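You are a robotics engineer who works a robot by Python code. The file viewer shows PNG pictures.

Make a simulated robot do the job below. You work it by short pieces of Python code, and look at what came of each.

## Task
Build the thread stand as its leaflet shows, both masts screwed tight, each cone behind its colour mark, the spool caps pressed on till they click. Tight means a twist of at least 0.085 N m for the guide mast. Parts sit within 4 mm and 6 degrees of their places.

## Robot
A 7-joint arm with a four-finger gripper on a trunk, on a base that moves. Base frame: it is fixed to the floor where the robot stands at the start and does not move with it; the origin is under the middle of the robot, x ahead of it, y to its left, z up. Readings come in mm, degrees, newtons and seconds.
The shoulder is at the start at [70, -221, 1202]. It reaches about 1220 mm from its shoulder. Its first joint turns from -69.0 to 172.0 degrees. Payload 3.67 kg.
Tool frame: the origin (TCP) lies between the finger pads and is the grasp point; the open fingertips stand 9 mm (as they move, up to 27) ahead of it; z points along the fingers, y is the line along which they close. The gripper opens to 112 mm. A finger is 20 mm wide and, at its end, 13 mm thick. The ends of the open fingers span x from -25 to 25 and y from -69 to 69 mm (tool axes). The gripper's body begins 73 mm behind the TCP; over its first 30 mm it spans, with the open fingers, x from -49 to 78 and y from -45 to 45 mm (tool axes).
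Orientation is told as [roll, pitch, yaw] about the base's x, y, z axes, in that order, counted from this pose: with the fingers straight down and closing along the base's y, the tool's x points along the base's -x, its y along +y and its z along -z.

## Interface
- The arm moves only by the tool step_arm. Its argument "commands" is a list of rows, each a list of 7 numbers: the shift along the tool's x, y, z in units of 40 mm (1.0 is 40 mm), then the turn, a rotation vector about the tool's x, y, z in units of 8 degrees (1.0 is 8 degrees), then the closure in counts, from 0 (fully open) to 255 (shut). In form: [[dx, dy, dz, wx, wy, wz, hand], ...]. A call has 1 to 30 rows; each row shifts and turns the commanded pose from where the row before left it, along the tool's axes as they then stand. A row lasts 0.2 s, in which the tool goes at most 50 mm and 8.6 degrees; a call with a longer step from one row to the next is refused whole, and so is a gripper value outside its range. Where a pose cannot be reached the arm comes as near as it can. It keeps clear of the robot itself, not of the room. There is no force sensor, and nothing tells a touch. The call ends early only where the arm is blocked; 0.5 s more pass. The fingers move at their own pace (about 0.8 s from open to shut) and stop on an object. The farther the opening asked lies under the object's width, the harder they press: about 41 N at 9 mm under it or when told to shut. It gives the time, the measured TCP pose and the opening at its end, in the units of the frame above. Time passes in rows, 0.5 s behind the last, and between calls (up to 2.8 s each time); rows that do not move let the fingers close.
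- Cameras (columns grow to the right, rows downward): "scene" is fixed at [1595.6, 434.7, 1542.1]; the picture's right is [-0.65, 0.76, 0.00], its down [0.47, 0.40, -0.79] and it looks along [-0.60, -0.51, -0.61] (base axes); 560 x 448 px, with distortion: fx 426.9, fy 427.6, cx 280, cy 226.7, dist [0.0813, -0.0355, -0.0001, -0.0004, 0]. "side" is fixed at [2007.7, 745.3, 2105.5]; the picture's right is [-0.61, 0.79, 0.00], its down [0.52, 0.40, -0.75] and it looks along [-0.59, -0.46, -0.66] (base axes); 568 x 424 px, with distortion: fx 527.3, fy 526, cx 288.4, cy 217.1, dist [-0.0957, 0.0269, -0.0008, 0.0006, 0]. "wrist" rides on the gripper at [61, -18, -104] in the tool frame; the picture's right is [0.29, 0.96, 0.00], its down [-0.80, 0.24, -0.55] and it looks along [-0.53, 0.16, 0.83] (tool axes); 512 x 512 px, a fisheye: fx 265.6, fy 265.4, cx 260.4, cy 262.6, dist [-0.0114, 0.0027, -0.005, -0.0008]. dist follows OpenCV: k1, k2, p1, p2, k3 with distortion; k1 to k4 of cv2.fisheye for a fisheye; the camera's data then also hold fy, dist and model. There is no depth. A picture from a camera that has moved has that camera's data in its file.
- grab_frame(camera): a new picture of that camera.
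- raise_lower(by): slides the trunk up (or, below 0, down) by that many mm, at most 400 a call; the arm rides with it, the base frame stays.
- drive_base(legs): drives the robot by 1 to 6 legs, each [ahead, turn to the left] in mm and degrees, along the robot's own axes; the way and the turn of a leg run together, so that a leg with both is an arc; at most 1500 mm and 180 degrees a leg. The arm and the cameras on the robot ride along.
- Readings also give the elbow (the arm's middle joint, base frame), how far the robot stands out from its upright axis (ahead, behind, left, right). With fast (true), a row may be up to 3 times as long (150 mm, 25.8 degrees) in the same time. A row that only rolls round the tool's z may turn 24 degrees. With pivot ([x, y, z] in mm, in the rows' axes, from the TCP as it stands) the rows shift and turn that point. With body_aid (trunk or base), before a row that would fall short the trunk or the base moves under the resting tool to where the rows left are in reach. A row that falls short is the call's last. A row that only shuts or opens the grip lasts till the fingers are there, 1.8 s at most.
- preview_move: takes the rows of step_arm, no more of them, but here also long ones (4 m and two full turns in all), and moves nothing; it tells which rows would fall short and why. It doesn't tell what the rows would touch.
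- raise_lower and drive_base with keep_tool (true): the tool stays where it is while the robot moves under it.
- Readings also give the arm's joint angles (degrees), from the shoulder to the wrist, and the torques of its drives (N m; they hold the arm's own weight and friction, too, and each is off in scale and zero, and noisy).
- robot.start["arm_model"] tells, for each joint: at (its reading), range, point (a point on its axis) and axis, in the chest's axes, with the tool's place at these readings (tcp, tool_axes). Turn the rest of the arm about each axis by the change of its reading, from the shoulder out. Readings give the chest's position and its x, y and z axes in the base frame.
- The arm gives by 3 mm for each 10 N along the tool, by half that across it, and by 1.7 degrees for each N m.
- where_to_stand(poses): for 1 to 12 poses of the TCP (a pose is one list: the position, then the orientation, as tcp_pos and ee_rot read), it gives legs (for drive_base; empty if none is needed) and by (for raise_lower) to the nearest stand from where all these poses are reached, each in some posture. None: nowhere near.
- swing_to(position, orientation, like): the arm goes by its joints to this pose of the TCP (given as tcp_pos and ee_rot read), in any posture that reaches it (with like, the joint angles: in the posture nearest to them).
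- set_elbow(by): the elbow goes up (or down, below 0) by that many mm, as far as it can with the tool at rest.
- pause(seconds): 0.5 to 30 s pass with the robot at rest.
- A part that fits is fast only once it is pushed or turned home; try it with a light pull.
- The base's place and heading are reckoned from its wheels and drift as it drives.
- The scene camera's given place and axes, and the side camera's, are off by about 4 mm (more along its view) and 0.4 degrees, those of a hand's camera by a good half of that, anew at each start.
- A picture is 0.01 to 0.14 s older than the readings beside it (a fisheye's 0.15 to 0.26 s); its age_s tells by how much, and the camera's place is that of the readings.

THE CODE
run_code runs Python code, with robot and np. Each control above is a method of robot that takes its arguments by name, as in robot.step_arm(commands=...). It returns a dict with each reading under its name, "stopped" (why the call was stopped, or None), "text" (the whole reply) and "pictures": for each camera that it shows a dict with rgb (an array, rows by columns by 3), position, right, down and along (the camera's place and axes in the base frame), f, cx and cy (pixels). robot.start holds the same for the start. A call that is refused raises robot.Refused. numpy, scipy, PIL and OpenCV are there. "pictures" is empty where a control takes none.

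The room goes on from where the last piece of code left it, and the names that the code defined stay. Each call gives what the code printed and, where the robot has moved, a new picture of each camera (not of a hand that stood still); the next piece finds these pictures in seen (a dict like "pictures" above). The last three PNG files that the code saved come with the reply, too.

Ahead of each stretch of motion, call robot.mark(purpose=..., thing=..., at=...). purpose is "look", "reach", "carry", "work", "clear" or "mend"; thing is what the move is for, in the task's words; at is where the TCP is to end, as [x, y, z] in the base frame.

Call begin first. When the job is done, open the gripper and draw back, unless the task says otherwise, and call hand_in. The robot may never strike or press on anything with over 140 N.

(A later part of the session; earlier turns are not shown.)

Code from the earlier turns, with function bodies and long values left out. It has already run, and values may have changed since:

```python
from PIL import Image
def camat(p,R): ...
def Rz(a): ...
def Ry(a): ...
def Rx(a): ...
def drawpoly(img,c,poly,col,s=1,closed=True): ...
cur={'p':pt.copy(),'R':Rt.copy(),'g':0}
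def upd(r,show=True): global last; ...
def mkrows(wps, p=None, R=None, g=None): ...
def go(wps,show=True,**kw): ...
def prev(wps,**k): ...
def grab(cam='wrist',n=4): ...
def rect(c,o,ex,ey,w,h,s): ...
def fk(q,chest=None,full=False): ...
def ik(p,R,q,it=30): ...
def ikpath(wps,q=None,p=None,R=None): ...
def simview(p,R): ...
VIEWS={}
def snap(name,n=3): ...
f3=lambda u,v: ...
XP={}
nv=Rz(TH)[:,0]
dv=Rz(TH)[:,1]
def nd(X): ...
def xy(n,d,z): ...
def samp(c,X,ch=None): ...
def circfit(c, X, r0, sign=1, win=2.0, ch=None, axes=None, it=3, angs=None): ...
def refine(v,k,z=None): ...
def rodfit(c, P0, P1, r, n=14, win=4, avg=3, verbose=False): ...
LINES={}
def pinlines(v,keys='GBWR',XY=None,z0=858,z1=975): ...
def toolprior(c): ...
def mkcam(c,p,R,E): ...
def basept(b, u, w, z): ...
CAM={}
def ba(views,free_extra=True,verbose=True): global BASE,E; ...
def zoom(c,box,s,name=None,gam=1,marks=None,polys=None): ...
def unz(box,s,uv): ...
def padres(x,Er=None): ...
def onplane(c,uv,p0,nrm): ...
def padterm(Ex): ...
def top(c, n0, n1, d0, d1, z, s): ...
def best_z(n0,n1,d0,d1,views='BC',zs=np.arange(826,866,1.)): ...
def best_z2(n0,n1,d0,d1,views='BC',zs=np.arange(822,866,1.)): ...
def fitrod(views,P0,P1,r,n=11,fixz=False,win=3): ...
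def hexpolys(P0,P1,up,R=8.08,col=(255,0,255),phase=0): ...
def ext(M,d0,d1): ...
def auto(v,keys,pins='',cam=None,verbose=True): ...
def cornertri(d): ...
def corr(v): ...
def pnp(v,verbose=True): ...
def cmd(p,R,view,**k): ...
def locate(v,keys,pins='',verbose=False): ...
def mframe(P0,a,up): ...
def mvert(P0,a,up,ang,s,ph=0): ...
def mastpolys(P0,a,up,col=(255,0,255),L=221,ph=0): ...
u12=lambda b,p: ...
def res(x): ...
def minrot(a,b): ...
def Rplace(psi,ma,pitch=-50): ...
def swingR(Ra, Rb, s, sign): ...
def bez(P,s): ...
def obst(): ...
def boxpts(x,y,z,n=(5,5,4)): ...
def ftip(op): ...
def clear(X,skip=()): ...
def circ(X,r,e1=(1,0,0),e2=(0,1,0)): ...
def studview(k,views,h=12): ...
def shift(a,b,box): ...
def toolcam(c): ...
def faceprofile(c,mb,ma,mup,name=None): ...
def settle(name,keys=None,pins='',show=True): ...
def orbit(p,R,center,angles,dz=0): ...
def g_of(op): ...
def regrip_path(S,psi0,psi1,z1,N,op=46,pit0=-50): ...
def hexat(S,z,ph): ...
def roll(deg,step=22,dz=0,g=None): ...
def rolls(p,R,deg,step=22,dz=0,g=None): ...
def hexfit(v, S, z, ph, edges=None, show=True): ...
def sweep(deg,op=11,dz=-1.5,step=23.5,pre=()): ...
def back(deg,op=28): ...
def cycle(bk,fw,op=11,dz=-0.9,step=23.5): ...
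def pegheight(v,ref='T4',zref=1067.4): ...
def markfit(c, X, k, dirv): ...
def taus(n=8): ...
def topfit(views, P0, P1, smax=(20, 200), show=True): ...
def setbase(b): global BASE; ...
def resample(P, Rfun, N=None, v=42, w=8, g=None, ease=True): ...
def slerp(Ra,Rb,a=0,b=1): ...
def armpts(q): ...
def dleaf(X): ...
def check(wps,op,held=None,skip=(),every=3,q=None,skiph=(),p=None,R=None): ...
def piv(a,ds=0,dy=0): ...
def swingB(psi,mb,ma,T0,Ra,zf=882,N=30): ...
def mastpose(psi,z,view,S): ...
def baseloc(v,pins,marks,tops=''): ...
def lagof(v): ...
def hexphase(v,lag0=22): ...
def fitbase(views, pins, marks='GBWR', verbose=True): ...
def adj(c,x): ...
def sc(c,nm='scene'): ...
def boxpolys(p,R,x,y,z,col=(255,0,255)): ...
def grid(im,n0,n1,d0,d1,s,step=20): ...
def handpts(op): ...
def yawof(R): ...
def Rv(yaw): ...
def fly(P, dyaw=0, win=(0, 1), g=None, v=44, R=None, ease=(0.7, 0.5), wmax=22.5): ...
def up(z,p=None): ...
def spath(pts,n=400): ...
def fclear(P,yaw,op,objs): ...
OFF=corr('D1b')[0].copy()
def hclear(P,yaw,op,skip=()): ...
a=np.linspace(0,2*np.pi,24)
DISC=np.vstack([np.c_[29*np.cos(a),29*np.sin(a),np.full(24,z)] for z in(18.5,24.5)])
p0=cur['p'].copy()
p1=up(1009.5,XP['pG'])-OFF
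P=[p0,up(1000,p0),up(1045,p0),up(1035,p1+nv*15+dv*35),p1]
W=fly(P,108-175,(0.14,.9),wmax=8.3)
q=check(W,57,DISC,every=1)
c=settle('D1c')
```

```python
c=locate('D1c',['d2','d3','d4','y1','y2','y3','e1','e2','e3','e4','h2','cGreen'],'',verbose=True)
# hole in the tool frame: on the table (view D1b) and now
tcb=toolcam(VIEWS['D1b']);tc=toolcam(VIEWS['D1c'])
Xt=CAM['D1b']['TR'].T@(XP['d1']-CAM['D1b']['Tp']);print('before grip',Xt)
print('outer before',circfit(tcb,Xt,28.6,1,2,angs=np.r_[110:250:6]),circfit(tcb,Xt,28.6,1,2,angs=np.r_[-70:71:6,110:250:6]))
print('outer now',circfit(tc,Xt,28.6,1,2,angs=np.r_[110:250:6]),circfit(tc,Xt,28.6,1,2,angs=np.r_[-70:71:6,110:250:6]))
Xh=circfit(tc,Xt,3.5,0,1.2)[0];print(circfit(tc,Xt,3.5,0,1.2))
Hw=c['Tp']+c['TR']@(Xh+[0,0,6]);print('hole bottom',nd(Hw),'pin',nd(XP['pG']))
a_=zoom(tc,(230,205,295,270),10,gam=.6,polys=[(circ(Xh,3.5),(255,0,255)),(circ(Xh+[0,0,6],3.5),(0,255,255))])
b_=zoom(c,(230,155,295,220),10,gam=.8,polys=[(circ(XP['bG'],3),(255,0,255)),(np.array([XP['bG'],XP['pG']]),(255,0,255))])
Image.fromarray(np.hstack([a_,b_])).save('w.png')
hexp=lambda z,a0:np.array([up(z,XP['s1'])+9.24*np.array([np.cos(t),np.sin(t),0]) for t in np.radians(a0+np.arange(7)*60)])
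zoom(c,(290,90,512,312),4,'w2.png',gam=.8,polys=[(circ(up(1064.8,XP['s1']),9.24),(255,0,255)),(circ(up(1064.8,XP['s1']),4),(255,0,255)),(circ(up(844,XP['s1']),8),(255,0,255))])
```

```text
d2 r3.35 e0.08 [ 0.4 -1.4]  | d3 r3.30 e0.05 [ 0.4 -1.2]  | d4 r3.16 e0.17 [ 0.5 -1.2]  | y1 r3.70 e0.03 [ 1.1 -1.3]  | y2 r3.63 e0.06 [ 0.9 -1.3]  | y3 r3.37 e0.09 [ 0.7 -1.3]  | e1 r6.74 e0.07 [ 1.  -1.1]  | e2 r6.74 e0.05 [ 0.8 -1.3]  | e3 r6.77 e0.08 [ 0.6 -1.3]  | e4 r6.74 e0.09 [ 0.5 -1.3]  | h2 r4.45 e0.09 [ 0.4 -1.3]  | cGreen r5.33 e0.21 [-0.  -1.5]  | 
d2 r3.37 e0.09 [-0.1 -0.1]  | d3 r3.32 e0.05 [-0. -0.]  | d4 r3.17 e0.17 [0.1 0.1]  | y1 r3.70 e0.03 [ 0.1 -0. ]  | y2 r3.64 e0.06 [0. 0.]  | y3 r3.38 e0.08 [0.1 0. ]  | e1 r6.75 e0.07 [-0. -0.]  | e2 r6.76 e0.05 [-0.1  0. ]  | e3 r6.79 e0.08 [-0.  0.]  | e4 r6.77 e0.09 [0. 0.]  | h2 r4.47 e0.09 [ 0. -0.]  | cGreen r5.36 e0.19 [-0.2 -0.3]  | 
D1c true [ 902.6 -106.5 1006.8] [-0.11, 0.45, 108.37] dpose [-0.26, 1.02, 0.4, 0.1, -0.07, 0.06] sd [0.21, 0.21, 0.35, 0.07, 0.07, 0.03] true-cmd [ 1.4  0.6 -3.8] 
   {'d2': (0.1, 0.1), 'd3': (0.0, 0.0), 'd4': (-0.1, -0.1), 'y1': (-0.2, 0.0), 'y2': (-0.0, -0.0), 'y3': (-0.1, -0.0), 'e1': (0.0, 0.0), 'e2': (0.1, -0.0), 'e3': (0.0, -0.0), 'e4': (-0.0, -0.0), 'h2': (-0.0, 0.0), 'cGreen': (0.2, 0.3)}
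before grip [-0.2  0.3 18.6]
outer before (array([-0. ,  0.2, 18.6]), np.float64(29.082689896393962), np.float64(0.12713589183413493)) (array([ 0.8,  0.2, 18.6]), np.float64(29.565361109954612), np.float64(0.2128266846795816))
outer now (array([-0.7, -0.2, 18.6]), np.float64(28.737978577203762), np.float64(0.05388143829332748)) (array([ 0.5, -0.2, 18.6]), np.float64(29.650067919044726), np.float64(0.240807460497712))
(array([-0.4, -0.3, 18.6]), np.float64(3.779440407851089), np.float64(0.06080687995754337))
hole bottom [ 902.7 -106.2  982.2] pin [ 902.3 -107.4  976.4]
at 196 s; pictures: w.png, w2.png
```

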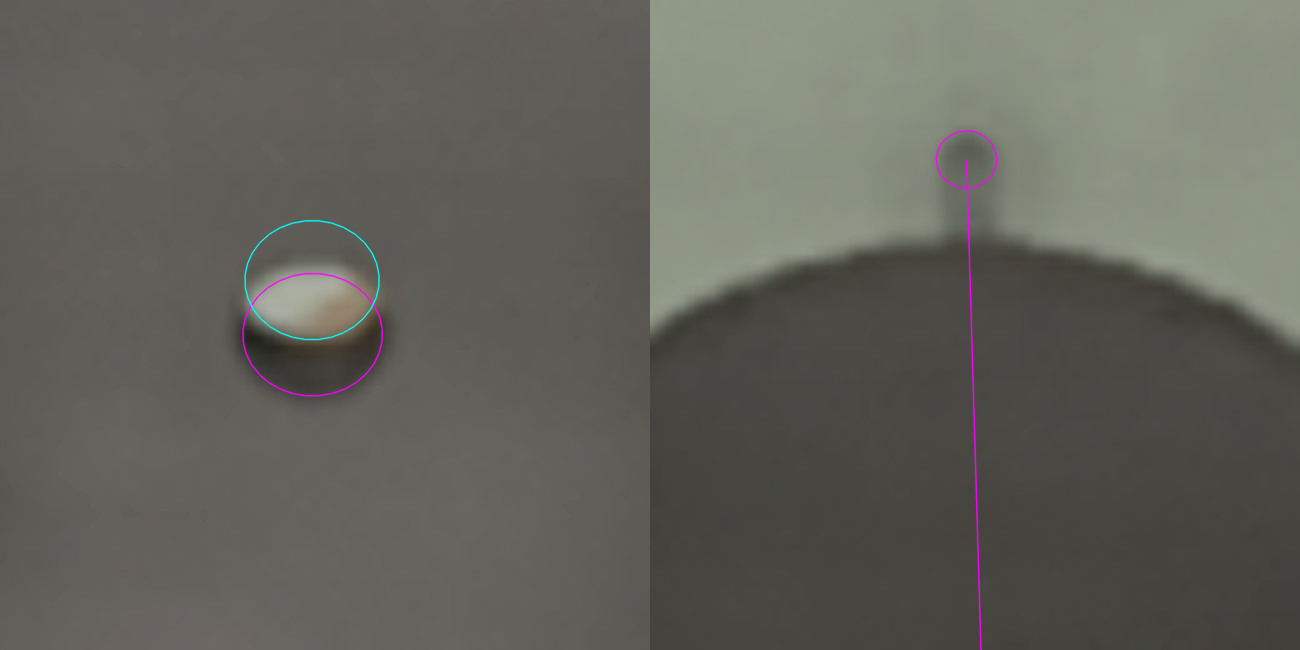

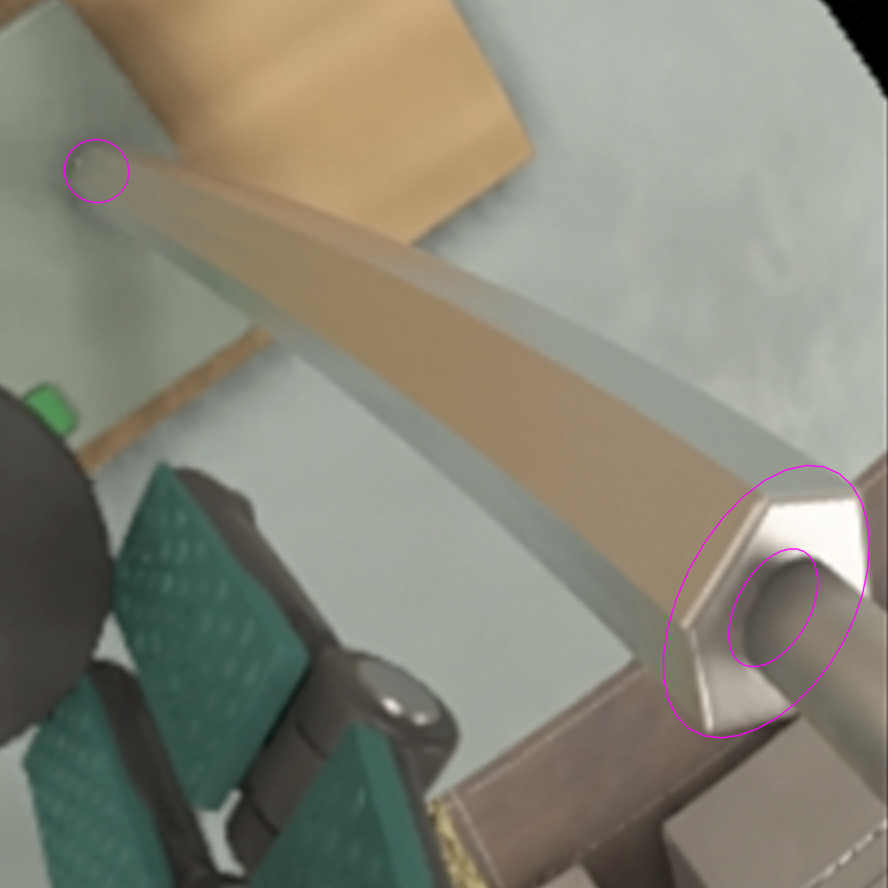

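```python
def align(v,Xtool,target,Rt=None):
    # commanded pose that brings the tool point Xtool to target, with the true orientation Rt
    c=CAM[v];Rt=Rv(yawof(c['TR'])) if Rt is None else Rt
    return cmd(np.array(target)-Rt@Xtool,Rt,v)
XB=Xh+[0,0,6]
w=align('D1c',XB,up(978.3,XP['pG']-dv*.15));w['n']=2
go([w])
KG=['d2','d3','d4','y1','y2','y3','e1','e2','e3','e4','h2']
c=settle('D1d',KG,'')
tc=toolcam(VIEWS['D1d']);Xh=circfit(tc,Xt,3.5,0,1.2)[0];print(Xh,'hole bottom',nd(c['Tp']+c['TR']@XB),'pin',nd(XP['pG']))
a_=zoom(tc,(230,205,295,270),10,gam=.6,polys=[(circ(Xh,3.5),(255,0,255)),(circ(Xh+[0,0,6],3.5),(0,255,255))])
b_=zoom(c,(230,205,295,270),10,gam=.6,polys=[(circ(XP['pG'],2.2),(255,0,255))])
Image.fromarray(np.hstack([a_,b_])).save('w.png')
```

```text
t 196.8 tcp [845.7, -331.0, 1003.0] rot [0.2, 0.0, 108.2] open 56.6 stop None 
  q [147.8, 51.4, 20.9, 126.0, -71.2, -58.6, -59.7] tau [26.78, -21.32, 16.29, -3.45, 0.03, -0.12, -0.01] chest [268.0, -1.3, 1200.3]
  err [ 1.   0.4 -3.8] [-0.1 -0.  -0. ] rows 2
t 197.3 tcp [845.6, -330.8, 1003.2] rot [0.1, 0.0, 108.2] open 56.6 stop None 
  q [147.8, 51.4, 20.9, 126.0, -71.2, -58.6, -59.7] tau [26.9, -22.0, 15.19, -4.97, 0.26, -0.06, -0.07] chest [268.0, -1.2, 1200.3]
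D1d cam in tool [  60.4  -17.7 -102.6] [0.03, 0.07, -0.14]
D1d true [ 901.7 -108.4 1003.1] [0.06, -0.02, 108.37] dpose [0.29, -0.72, 0.61, 0.04, -0.02, 0.09] sd [0.22, 0.2, 0.36, 0.07, 0.08, 0.03] true-cmd [ 0.9  0.1 -3.7] 
   {'d2': (0.1, 0.1), 'd3': (0.1, 0.2), 'd4': (-0.1, -0.1), 'y1': (-0.2, 0.0), 'y2': (0.0, -0.1), 'e1': (-0.0, -0.0), 'e2': (0.1, -0.1), 'e3': (-0.0, -0.1), 'e4': (-0.0, -0.0), 'h2': (-0.0, 0.1)}
[-0.5 -0.2 18.6] hole bottom [ 901.7 -108.   978.5] pin [ 902.3 -107.4  976.4]
at 197 s; pictures: scene, wrist, side, w.png
```

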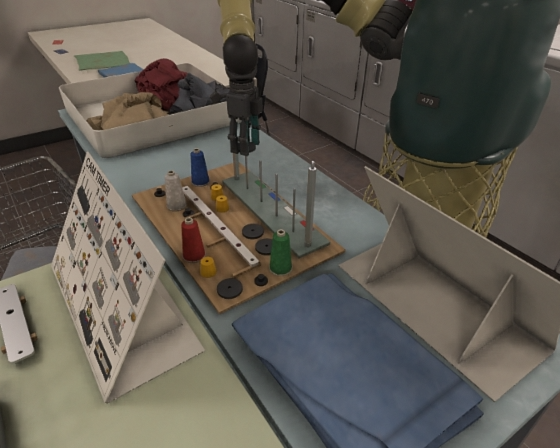

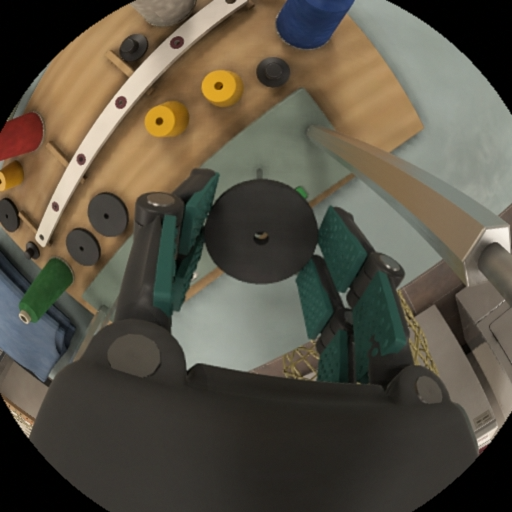

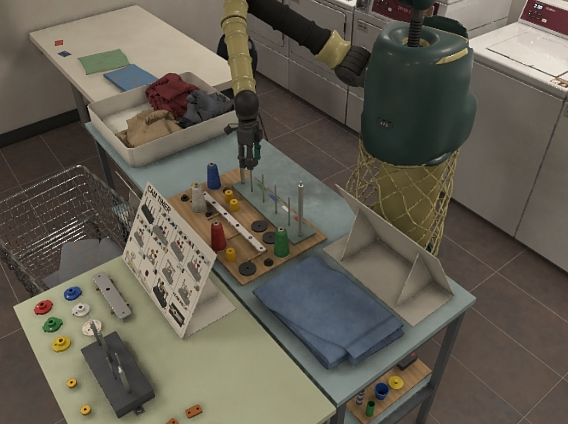

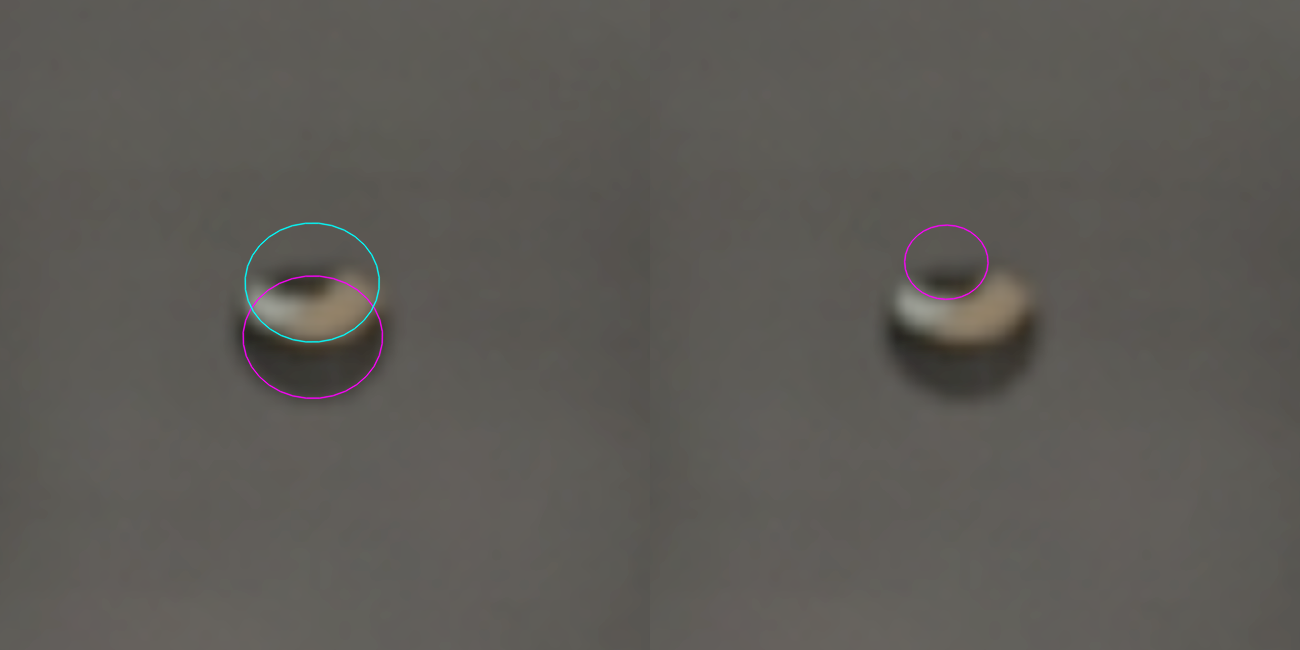

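```python
def down(v,Xtool,pin,zs):
    out=[]
    for z in zs:
        w=align(v,Xtool,up(z,pin));w['n']=1;out.append(w)
    return out
W=down('D1d',XB,XP['pG'],[976.5,973.5,969,960,940,915,895,886])
go(W)
c=settle('D1e',['d2','d3','y1','y2','e2','e3','e4'],'')
zoom(c,(0,0,512,512),2,'w.png',gam=.8,polys=[(circ(XP['pG'],2.2),(255,0,255)),(np.array([XP['bG'],XP['pG']]),(255,0,255))])
```

```text
t 199.4 tcp [846.4, -331.9, 910.6] rot [0.0, -0.2, 108.3] open 56.6 stop None 
  q [137.7, 49.7, 19.5, 125.4, -80.0, -50.0, -54.6] tau [30.36, -18.01, 14.66, -2.17, 0.13, -0.31, -0.08] chest [268.0, -0.0, 1201.8]
  err [ 1.1 -1.  -3.7] [ 0.1 -0.1  0.1] rows 8
t 199.9 tcp [846.5, -332.4, 911.0] rot [0.0, -0.2, 108.3] open 56.6 stop None 
  q [137.8, 49.7, 19.5, 125.3, -79.9, -50.1, -54.7] tau [30.43, -17.94, 15.0, -2.37, 0.3, -0.16, -0.15] chest [268.0, 0.1, 1201.8]
D1e cam in tool [  59.7  -17.4 -104. ] [0.09, -0.08, -0.08]
D1e true [ 902.9 -107.7  911.1] [-0.11, -0.27, 108.38] dpose [0.81, 0.91, 0.19, 0.1, -0.01, 0.06] sd [0.13, 0.1, 0.32, 0.07, 0.08, 0.03] true-cmd [ 1.6  0.2 -3.1] 
   {'d2': (0.1, 0.1), 'd3': (0.0, 0.0), 'y1': (-0.2, 0.1), 'y2': (0.0, -0.0), 'e2': (0.1, -0.2), 'e3': (-0.1, -0.1), 'e4': (-0.1, 0.1)}
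at 200 s; pictures: scene, wrist, side, w.png
```

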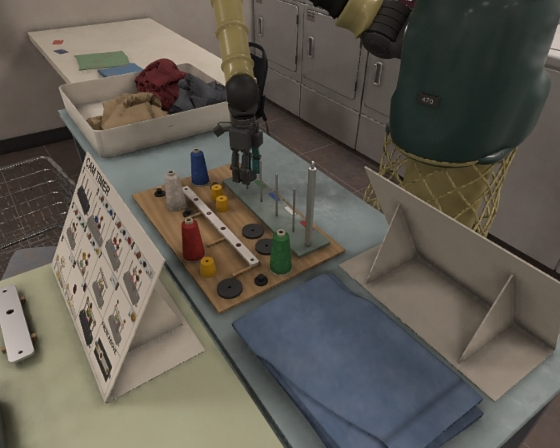

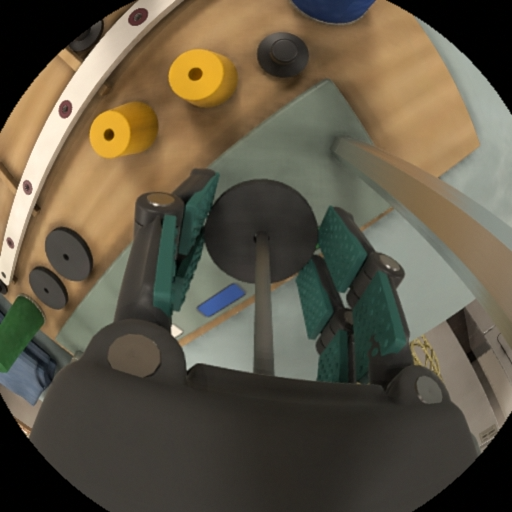

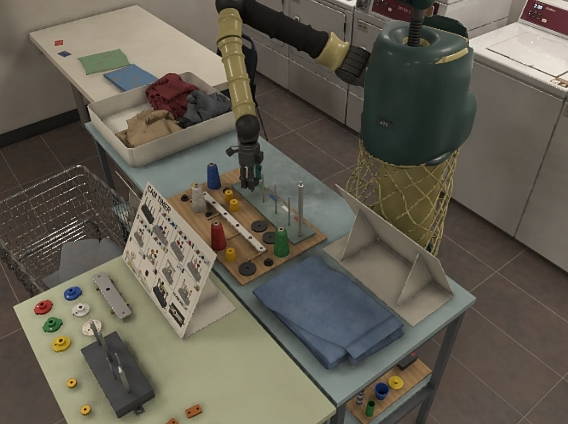

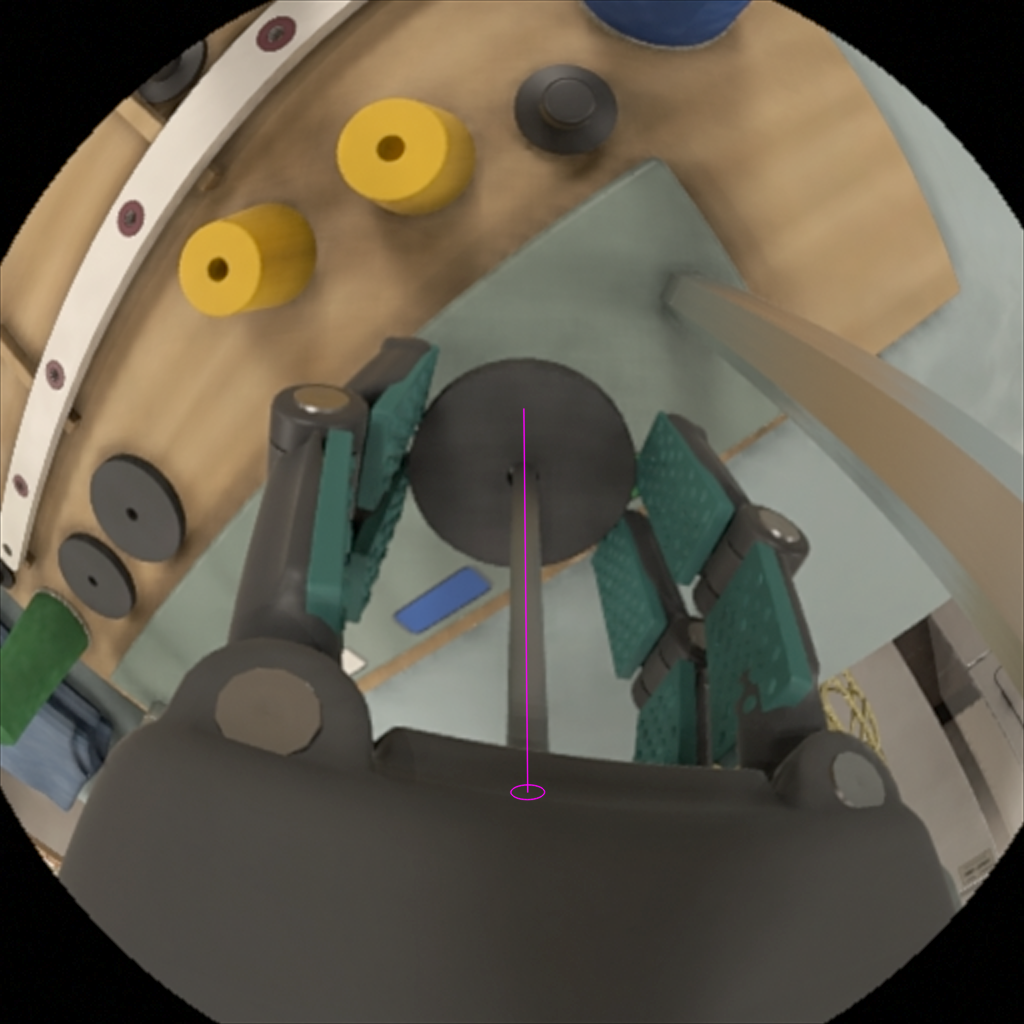

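```python
def exitfly(target,yaw,zclear=1012,ztop=None,g=None,win=(0.3,.85),via=None):
    # straight up off the pin, then an arc over to the point above the next part
    p0=cur['p'].copy();a=up(zclear-OFF[2]-22,p0)
    t=np.array(target)-OFF;dy=(yaw-yawof(cur['R'])+180)%360-180
    zt=(ztop or zclear+28)-OFF[2]
    P=[a,up(zt,a),up(zt+8,a*.6+t*.4 if via is None else via),up(zt,t),t]
    n=max(1,int(np.ceil((a[2]-p0[2])/42)))
    first=[dict(p=p0+(a-p0)*u,n=1) for u in (np.cumsum([.7]+[1]*(n-1))/(n-.3))]
    return first+fly(P,dy,win,g=g,ease=(1,.5),wmax=8.3)
OFF=np.array([1.2,-.3,-2.0])
P2=XP['d2']-dv*1.3
W=exitfly(up(880,P2),167.5,win=(.22,.85))
check(W,62,every=1);prev([dict(g=g_of(62))]+W)
```

```text
0 [ 901. -108.  946.] [  0.  -0. 108.] step 32 0.0 q [142.  50.  20. 126. -77. -53. -57.] hand (14, 'mastA') held (999, '') arm (8, 'mastA') elbow z 1448.0
1 [ 901. -108.  992.] [  0.  -0. 108.] step 46 0.0 q [146.  51.  21. 126. -72. -58. -59.] hand (14, 'mastA') held (999, '') arm (40, 'mastA') elbow z 1462.0
2 [ 911.  -90. 1025.] [  0.  -0. 108.] step 39 0.0 q [147.  50.  24. 124. -68. -60. -60.] hand (24, 'mastA') held (999, '') arm (77, 'mastA') elbow z 1477.0
3 [ 926.  -59. 1034.] [  0.  -0. 111.] step 35 2.6 q [145.  46.  27. 122. -66. -60. -62.] hand (32, 'pinG') held (999, '') arm (105, 'mastA') elbow z 1486.0
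4 [ 937.  -37. 1033.] [  0.  -0. 119.] step 25 7.7 q [142.  44.  30. 120. -65. -60. -69.] hand (33, 'pinB') held (999, '') arm (121, 'mastA') elbow z 1483.0
5 [ 949.  -15. 1027.] [  0.  -0. 126.] step 25 7.7 q [139.  43.  33. 118. -65. -60. -76.] hand (26, 'pinB') held (999, '') arm (136, 'mastA') elbow z 1478.0
6 [ 959.    5. 1017.] [  0.  -0. 134.] step 25 7.7 q [135.  41.  35. 116. -66. -59. -82.] hand (19, 'pinB') held (999, '') arm (150, 'mastA') elbow z 1471.0
7 [ 968.   23. 1002.] [  0.  -0. 142.] step 25 7.7 q [132.  39.  37. 114. -67. -59. -89.] hand (28, 'pinB') held (999, '') arm (140, 'mastB') elbow z 1460.0
8 [975.  38. 983.] [  0.  -0. 149.] step 25 7.7 q [129.  38.  38. 113. -68. -58. -95.] hand (43, 'pinB') held (999, '') arm (122, 'mastB') elbow z 1447.0
9 [981.  48. 961.] [ -0.  -0. 157.] step 25 7.7 q [ 126.   37.   39.  111.  -69.  -57. -102.] hand (47, 'pinB') held (999, '') arm (107, 'mastB') elbow z 1433.0
10 [984.  55. 937.] [ -0.  -0. 165.] step 25 7.7 q [ 124.   36.   40.  110.  -71.  -56. -109.] hand (42, 'pinW') held (999, '') arm (93, 'pinW') elbow z 1417.0
11 [987.  60. 902.] [ -0.  -0. 168.] step 35 2.9 q [ 120.   35.   39.  109.  -73.  -54. -110.] hand (30, 'pinW') held (999, '') arm (66, 'pinW') elbow z 1399.0
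12 [987.  61. 882.] [ -0.  -0. 168.] step 20 0.0 q [ 119.   35.   39.  109.  -74.  -52. -110.] hand (30, 'pinW') held (999, '') arm (51, 'pinW') elbow z 1389.0
min joint margin 18 hand (14, 'mastA') held (999, '') arm (8, 'mastA') leaflet 203.0
14 every row is in reach
at 200 s; pictures: scene, wrist, side
```

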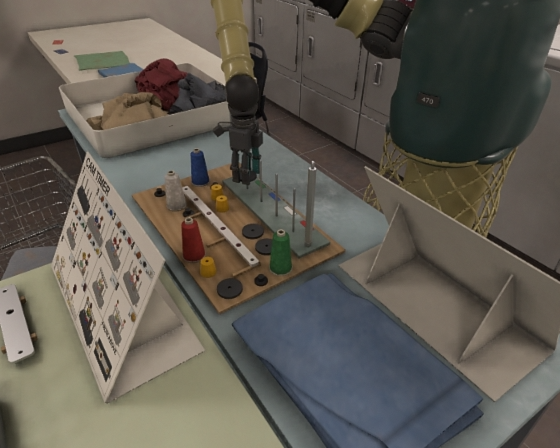

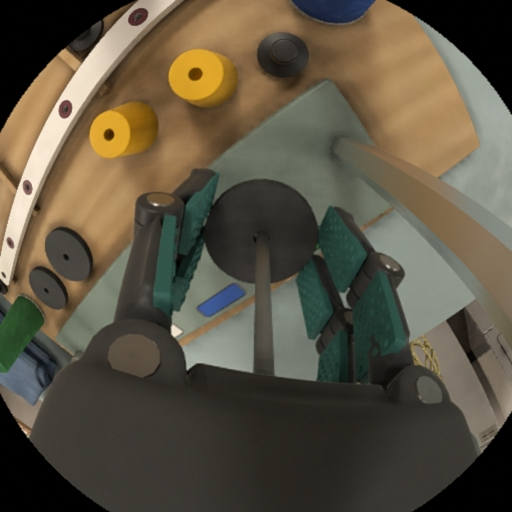

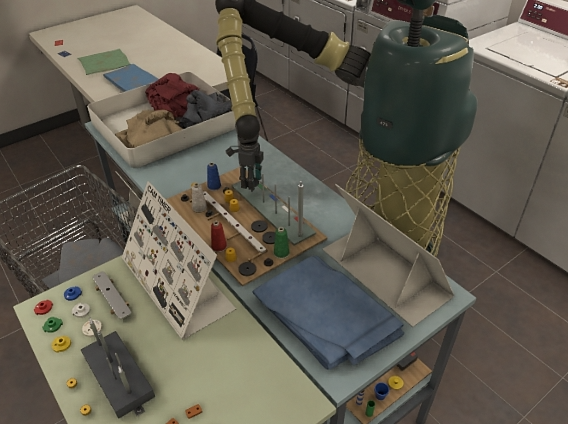

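```python
robot.mark(purpose='clear',thing='disc',at=[float(x) for x in up(990,XP['pG'])])
go([dict(g=g_of(62)),dict(n=1)],show=False)
c=snap('D1f');zoom(c,(130,130,400,400),3,'w2.png',gam=.8)
robot.mark(purpose='reach',thing='disc',at=[float(x) for x in up(857,P2)])
go(W)
c=settle('D2',['d2','d3','y2','y1','e2','e3','e4','h2'],'')
zoom(c,(0,0,512,512),2,'w.png',gam=.8)
```

```text
D1f cam in tool [  60.4  -18.3 -103.3] [0.2, -0.08, 0.01]
t 203.6 tcp [972.4, -191.3, 878.5] rot [0.1, -0.3, 167.3] open 62.0 stop None 
  q [118.8, 34.6, 38.4, 108.6, -74.1, -52.1, -109.8] tau [41.36, -6.31, 16.16, -3.07, 0.23, 0.0, 0.07] chest [268.1, -1.4, 1201.2]
  err [ 1.7 -2.2 -3.5] [-0.1  0.1 -0.2] rows 13
t 204.1 tcp [972.1, -190.8, 879.0] rot [0.0, -0.2, 167.3] open 62.0 stop None 
  q [118.9, 34.6, 38.4, 108.8, -74.2, -51.9, -109.6] tau [42.36, -6.96, 17.19, -4.05, 0.07, 0.06, -0.08] chest [268.0, -1.4, 1201.2]
D2 cam in tool [  59.6  -18.8 -103.5] [0.09, 0.02, -0.24]
D2 true [988.5  59.2 879. ] [-0.15, -0.15, 167.49] dpose [0.07, -0.65, 0.26, 0.07, -0.04, 0.09] sd [0.07, 0.06, 0.1, 0.05, 0.08, 0.03] true-cmd [ 1.5 -1.5 -3. ] 
   {'d2': (0.1, 0.1), 'd3': (0.1, -0.1), 'y2': (0.1, 0.0), 'y1': (0.1, -0.2), 'e2': (-0.1, 0.2), 'e3': (-0.1, 0.0), 'e4': (-0.1, -0.1), 'h2': (-0.3, -0.1)}
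at 204 s; pictures: scene, wrist, side, w2.png, w.png
```

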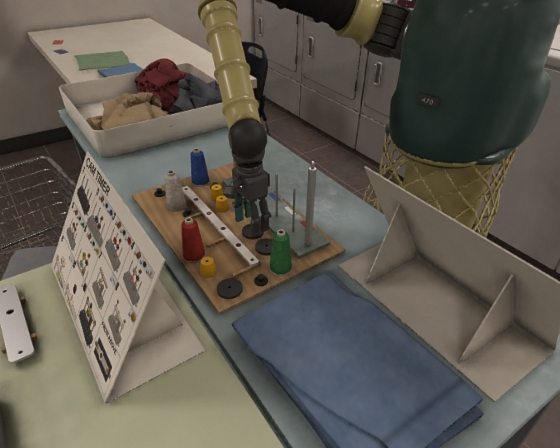

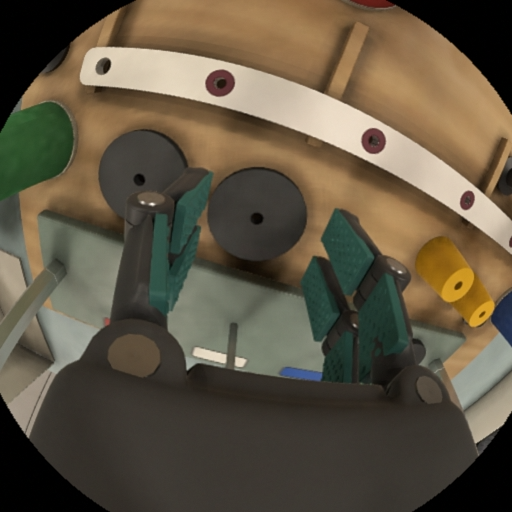

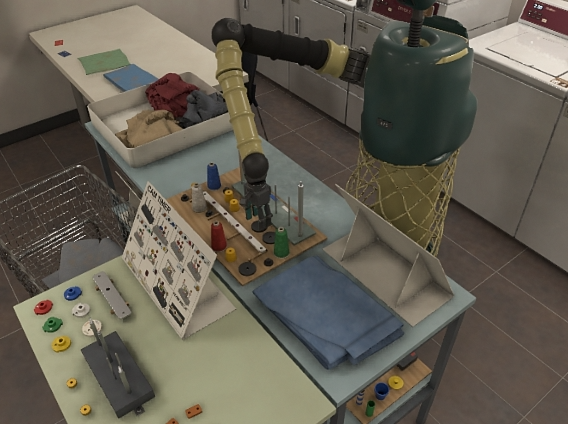

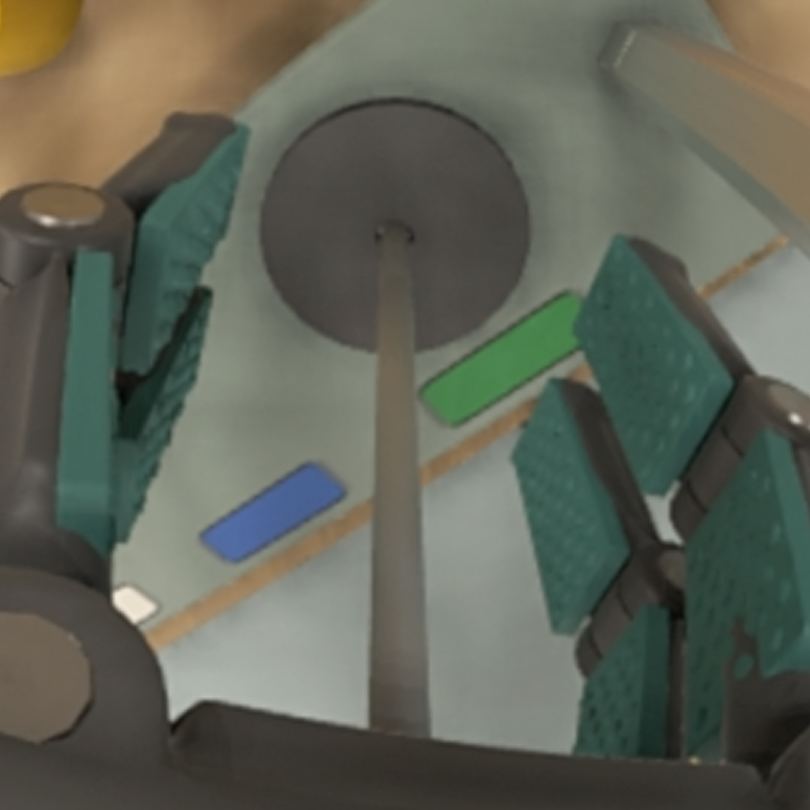

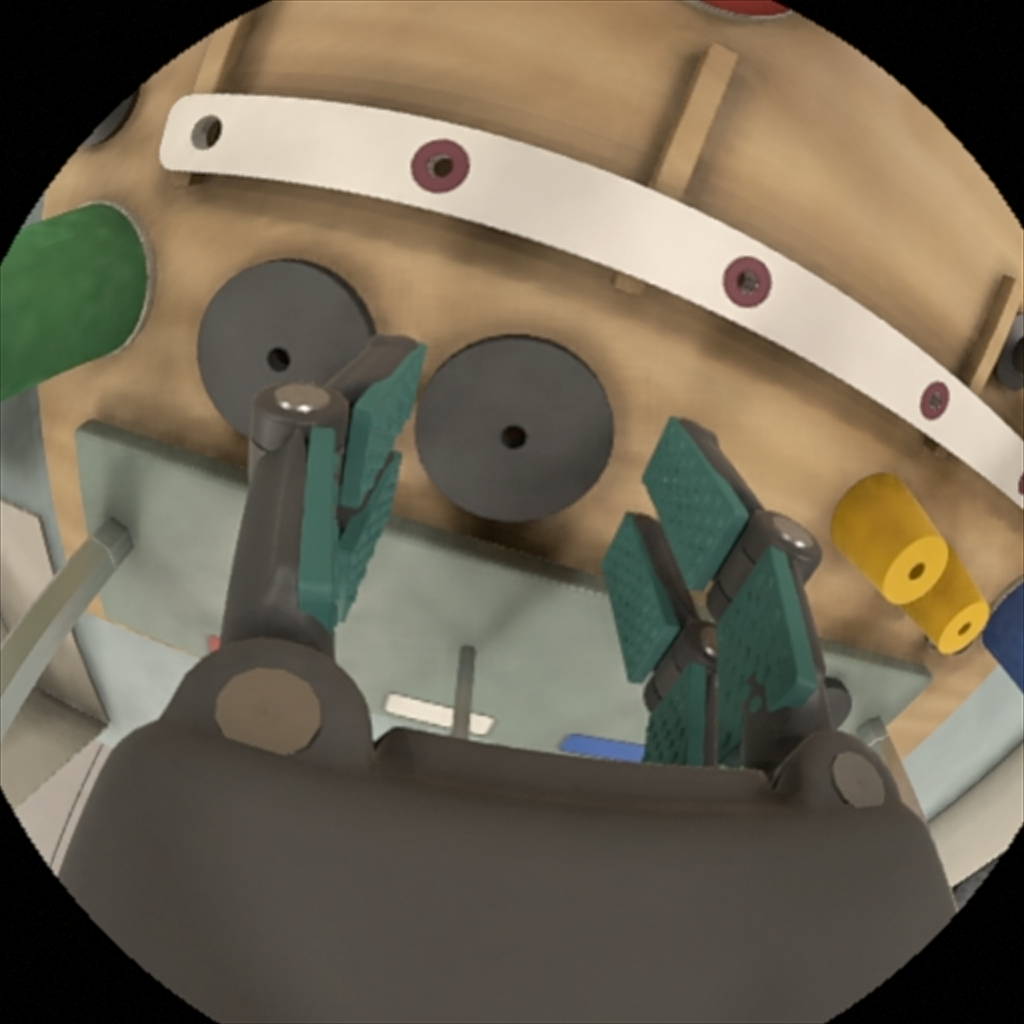

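```python
cf=dict(CAM['D1e']);cf={k:v for k,v in cf.items() if not k.startswith('_f')};cf['rgb']=VIEWS['D1f']['rgb']
X,r,e=circfit(cf,up(850,XP['pG']),29,1,2,angs=np.arange(0,360,7.5));print('disc1 at z850',nd(X),r,e)
P2=XP['d2']-dv*1.5
go([cmd(up(866,P2),Rv(167.5),'D2',n=1),cmd(up(857,P2),Rv(167.5),'D2',n=1)])
c=settle('D2b',['d2','d3','y2','e2','e3','e4','h2'],'')
zoom(c,(100,100,460,400),3,'w.png',gam=.8)
```

```text
disc1 at z850 [ 902.2 -106.9  850. ] 29.812136057262688 0.23099171715579034
t 204.8 tcp [972.2, -188.9, 858.1] rot [0.0, -0.2, 167.3] open 62.0 stop None 
  q [116.9, 34.0, 38.1, 108.0, -75.6, -50.6, -108.9] tau [42.37, -5.83, 15.22, -2.94, -0.02, 0.08, 0.04] chest [268.5, -1.3, 1203.0]
  err [ 1.4 -1.1 -1.9] [ 0.1  0.1 -0.2] rows 2
t 205.3 tcp [972.1, -188.7, 858.3] rot [0.0, -0.2, 167.3] open 62.0 stop None 
  q [117.0, 34.0, 38.1, 108.1, -75.6, -50.6, -108.9] tau [42.3, -6.53, 15.23, -3.33, 0.16, 0.05, 0.06] chest [268.5, -1.1, 1202.9]
D2b cam in tool [  62.   -17.3 -102.6] [0.13, 0.01, -0.28]
D2b true [988.4  60.9 857.9] [-0.14, -0.15, 167.5] dpose [-0.69, -0.1, 0.4, 0.05, -0.02, 0.08] sd [0.05, 0.05, 0.1, 0.05, 0.08, 0.03] true-cmd [ 1.6 -1.2 -2.1] 
   {'d2': (0.2, 0.1), 'd3': (0.3, 0.1), 'y2': (0.0, 0.0), 'e2': (-0.1, 0.1), 'e3': (-0.1, -0.1), 'e4': (-0.1, -0.1), 'h2': (-0.3, -0.2)}
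at 205 s; pictures: scene, wrist, side, w.png
```

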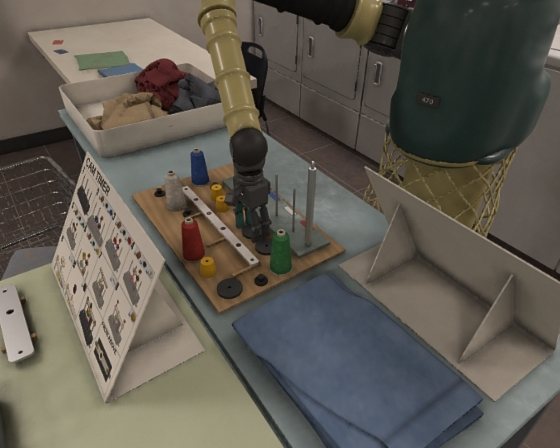

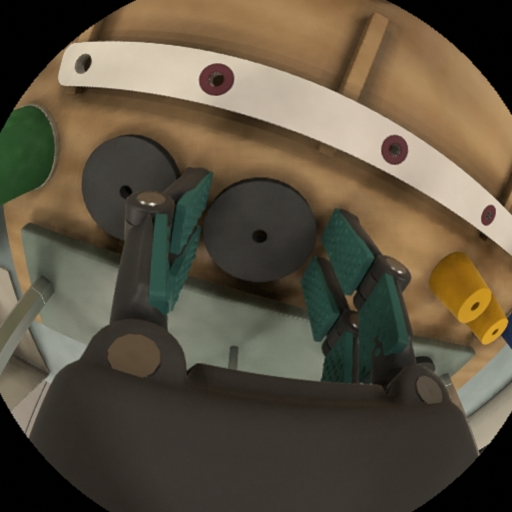

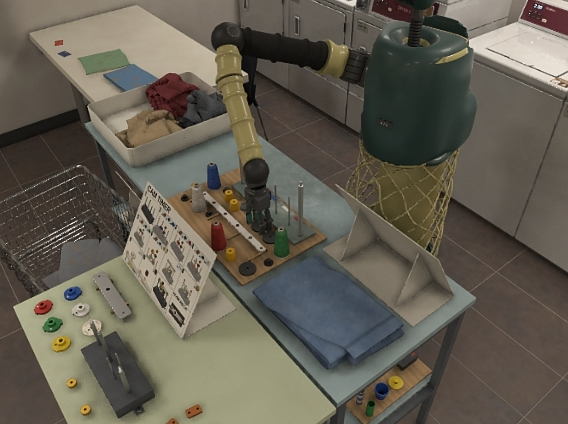

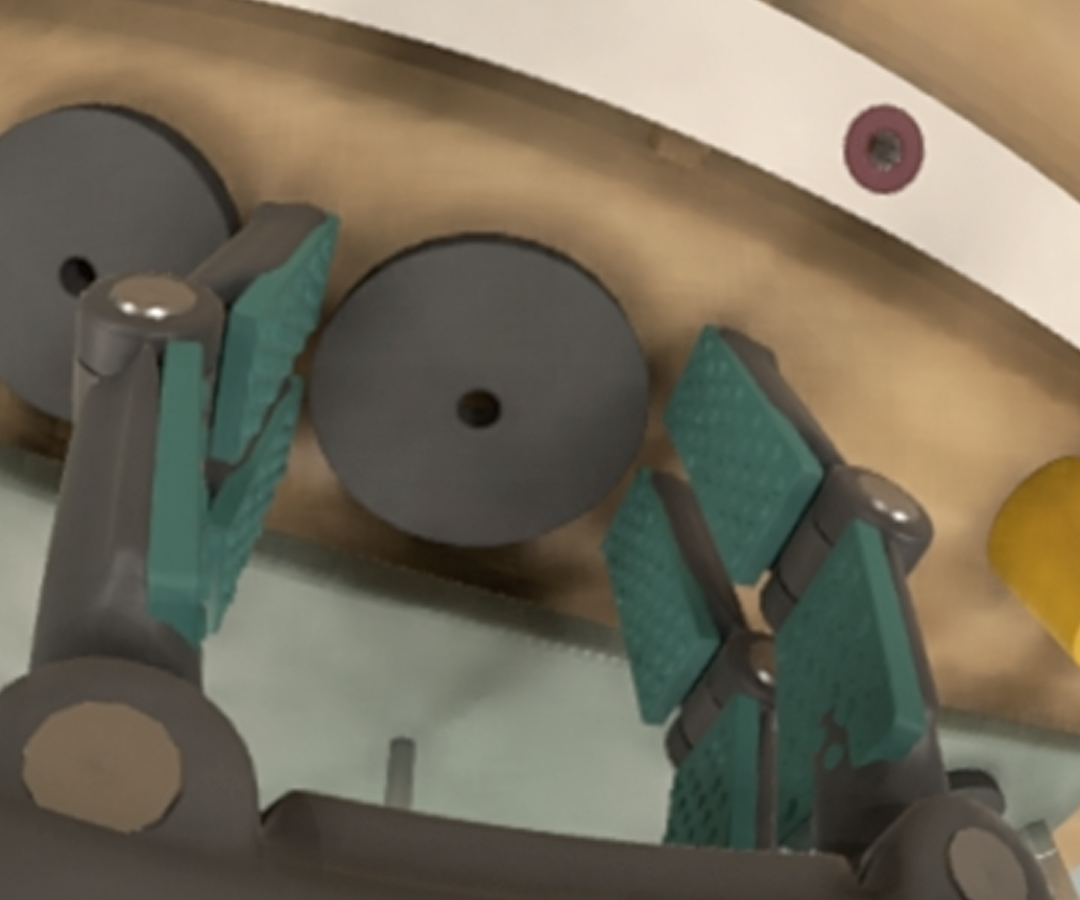

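```python
def carry(target,yaw,zmid,win=(.2,.85),side=None,last_dz=9,lift=8):
    # lift, arc over, and end with a short vertical drop to the target (true TCP position)
    p0=cur['p'].copy();a=up(p0[2]+lift);t=np.array(target)-OFF;b=up(t[2]+last_dz,t);dy=(yaw-yawof(cur['R'])+180)%360-180
    s=np.zeros(3) if side is None else np.array(side)
    P=[a,up(zmid-35,a),up(zmid+10,a),up(zmid,b+s),b]
    W=[dict(p=a,n=1)]+fly(P,dy,win,ease=(.7,.5),wmax=8.3)
    return W+[dict(p=t,R=W[-1]['R'],n=1)]
OFF=xy(1.4,0.0,-3.3)-xy(0,0,0)
W=carry(up(981+24.8,XP['pB']),167.5,1035,last_dz=7)
check(W,57,DISC,every=0)
robot.mark(purpose='carry',thing='disc',at=[float(x) for x in up(910,XP['pB'])])
go([dict(p=up(cur['p'][2]-.8),g=g_of(50.5),n=1),dict(n=1),dict(n=1)]+W)
c=settle('D2c',['d3','d4','y1','y2','y3','e1','e2','e3','e4','h1','h2','cGreen'],'')
tc=toolcam(VIEWS['D2c']);Xh,r,e=circfit(tc,Xt,3.5,0,1.2);XB=Xh+[0,0,6];print(Xh,r,e,'hole bottom',nd(c['Tp']+c['TR']@XB),'pin',nd(XP['pB']))
zoom(c,(0,0,512,512),2,'w.png',gam=.8,polys=[(np.array([XP['b'+k],XP['p'+k]]),(255,0,255)) for k in 'GBWR'])
```

```text
min joint margin 19 hand (25, 'pinW') held (24, 'pinB') arm (42, 'pinW') leaflet 201.0
t 208.5 tcp [868.7, -254.0, 1007.2] rot [0.3, 0.1, 167.4] open 55.2 stop None 
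  q [136.3, 48.6, 36.2, 124.5, -73.2, -62.3, -109.6] tau [31.6, -14.67, 17.28, -5.73, 0.21, -0.12, -0.14] chest [268.0, -1.6, 1202.9]
  err [ 1.4 -0.6 -1.9] [-0.2 -0.1 -0.1] rows 12
t 209.0 tcp [868.7, -253.7, 1007.3] rot [0.3, 0.1, 167.4] open 55.2 stop None 
  q [136.3, 48.6, 36.2, 124.5, -73.2, -62.3, -109.6] tau [31.41, -16.09, 16.47, -4.21, 0.38, -0.18, -0.03] chest [267.9, -1.5, 1202.9]
D2c cam in tool [  60.2  -17.7 -102.9] [0.22, -0.03, -0.15]
D2c true [ 904.4  -27.5 1006.9] [0.13, 0.18, 167.46] dpose [-0.13, -0.01, 0.23, 0.09, -0.01, 0.0] sd [0.25, 0.27, 0.24, 0.07, 0.09, 0.03] true-cmd [ 1.3 -0.1 -2.2] 
   {'d3': (0.0, -0.0), 'y1': (-0.0, -0.1), 'y2': (0.1, -0.0), 'e1': (-0.0, 0.1), 'e2': (0.1, 0.1), 'e3': (0.0, -0.0), 'e4': (-0.2, -0.0), 'h1': (-0.1, 0.0)}
[ 0.2 -0.3 18.6] 3.686620102251563 0.06744009303157042 hole bottom [904.7 -27.3 982.2] pin [904.5 -27.4 976.4]
at 209 s; pictures: scene, wrist, side, w.png
```

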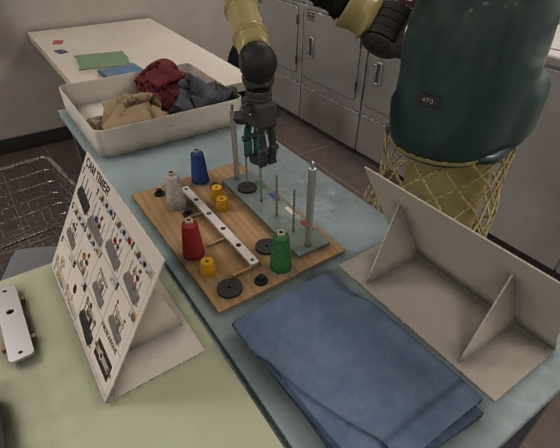

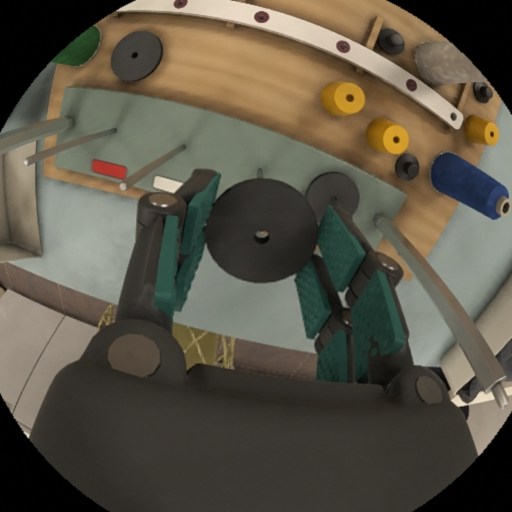

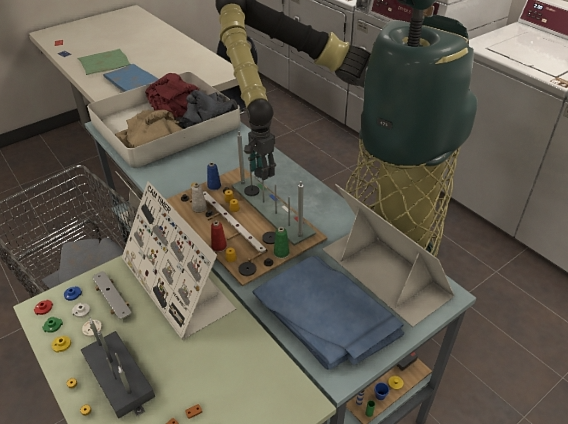

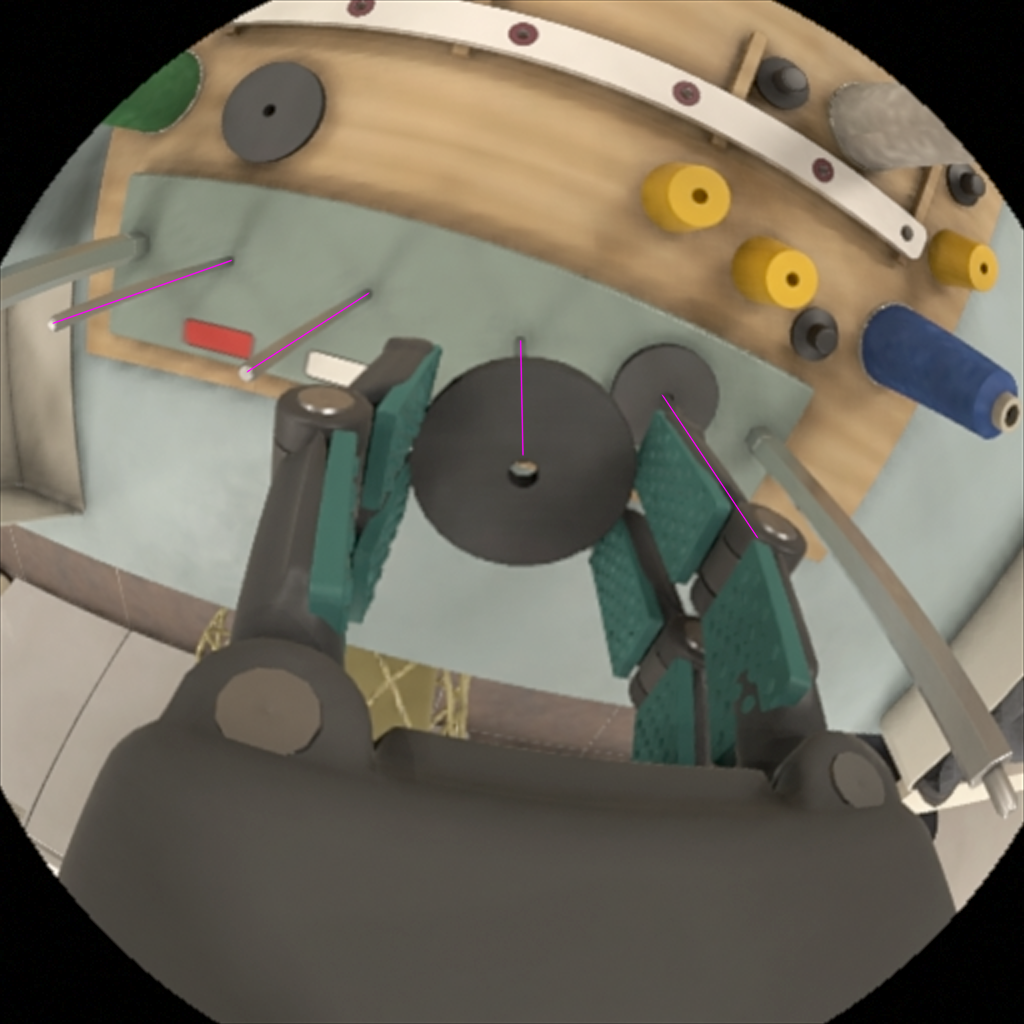

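```python
auto('D2c',[],'WR',cam=c);[LINES.pop(('D2c',k),None) for k in 'WR']
def discinhand(v):
    tc=toolcam(VIEWS[v]);X=Xt.copy()
    for it in range(3):
        Xh,rh,e=circfit(tc,X,3.6,0,1.2)
        a=np.radians(np.r_[125:236:4]);U=np.c_[np.cos(a),np.sin(a),0*a];rr=np.linspace(26.5,31.5,51)
        I=samp(tc,Xh+U[:,None,:]*rr[None,:,None]);g=np.gradient(I,axis=1);w=np.clip(g-.6*g.max(1,keepdims=True),0,None);re=np.median((w*rr).sum(1)/w.sum(1))
        cp=tc['position'];X=cp+(Xh-cp)*(RD/re)
    return X,rh,re
RD=29.0
for v in('D1c','D1d','D2c'): print(v,discinhand(v))
# the same measure with the disc on the board (known depth)
for v,k in(('D1b','d1'),('D2b','d2')):
    print(v,CAM[v]['TR'].T@(XP[k]-CAM[v]['Tp']),discinhand(v))
zoom(c,(15,110,205,200),6,'w.png',gam=.8,polys=[(circ(XP['p'+k],2.2),(255,0,255)) for k in 'WR']+[(circ(XP['b'+k],3),(255,0,255)) for k in 'WR'])
```

```text
W [0.2 0.2 0.1 0.1 0.2 0.1 0.2 0.2 0.1 0.2 0.2 0.2 0.2 0.7] 13
R [0.3 0.2 0.5 0.3 0.4 0.2 0.4 0.4 0.3 0.4 0.4 0.4 0.2 0.4] 14
D1c (array([-0.4, -0.2, 18.8]), np.float64(3.7851102244645), np.float64(29.000140232448913))
D1d (array([-0.8, -0.1, 19.2]), np.float64(3.705287849250698), np.float64(28.99949696411756))
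D2c (array([-0.3, -0.1, 19.7]), np.float64(3.7231417677358425), np.float64(29.000014273017882))
D1b [-0.2  0.3 18.6] (array([-0.4,  0.2, 18.8]), np.float64(3.7007901279713553), np.float64(28.99986931216156))
D2b [-0.  -1.1 19.7] (array([ 3. , -2.1, 13.8]), np.float64(3.5324023450614486), np.float64(29.016522417453682))
at 209 s; pictures: w.png
```

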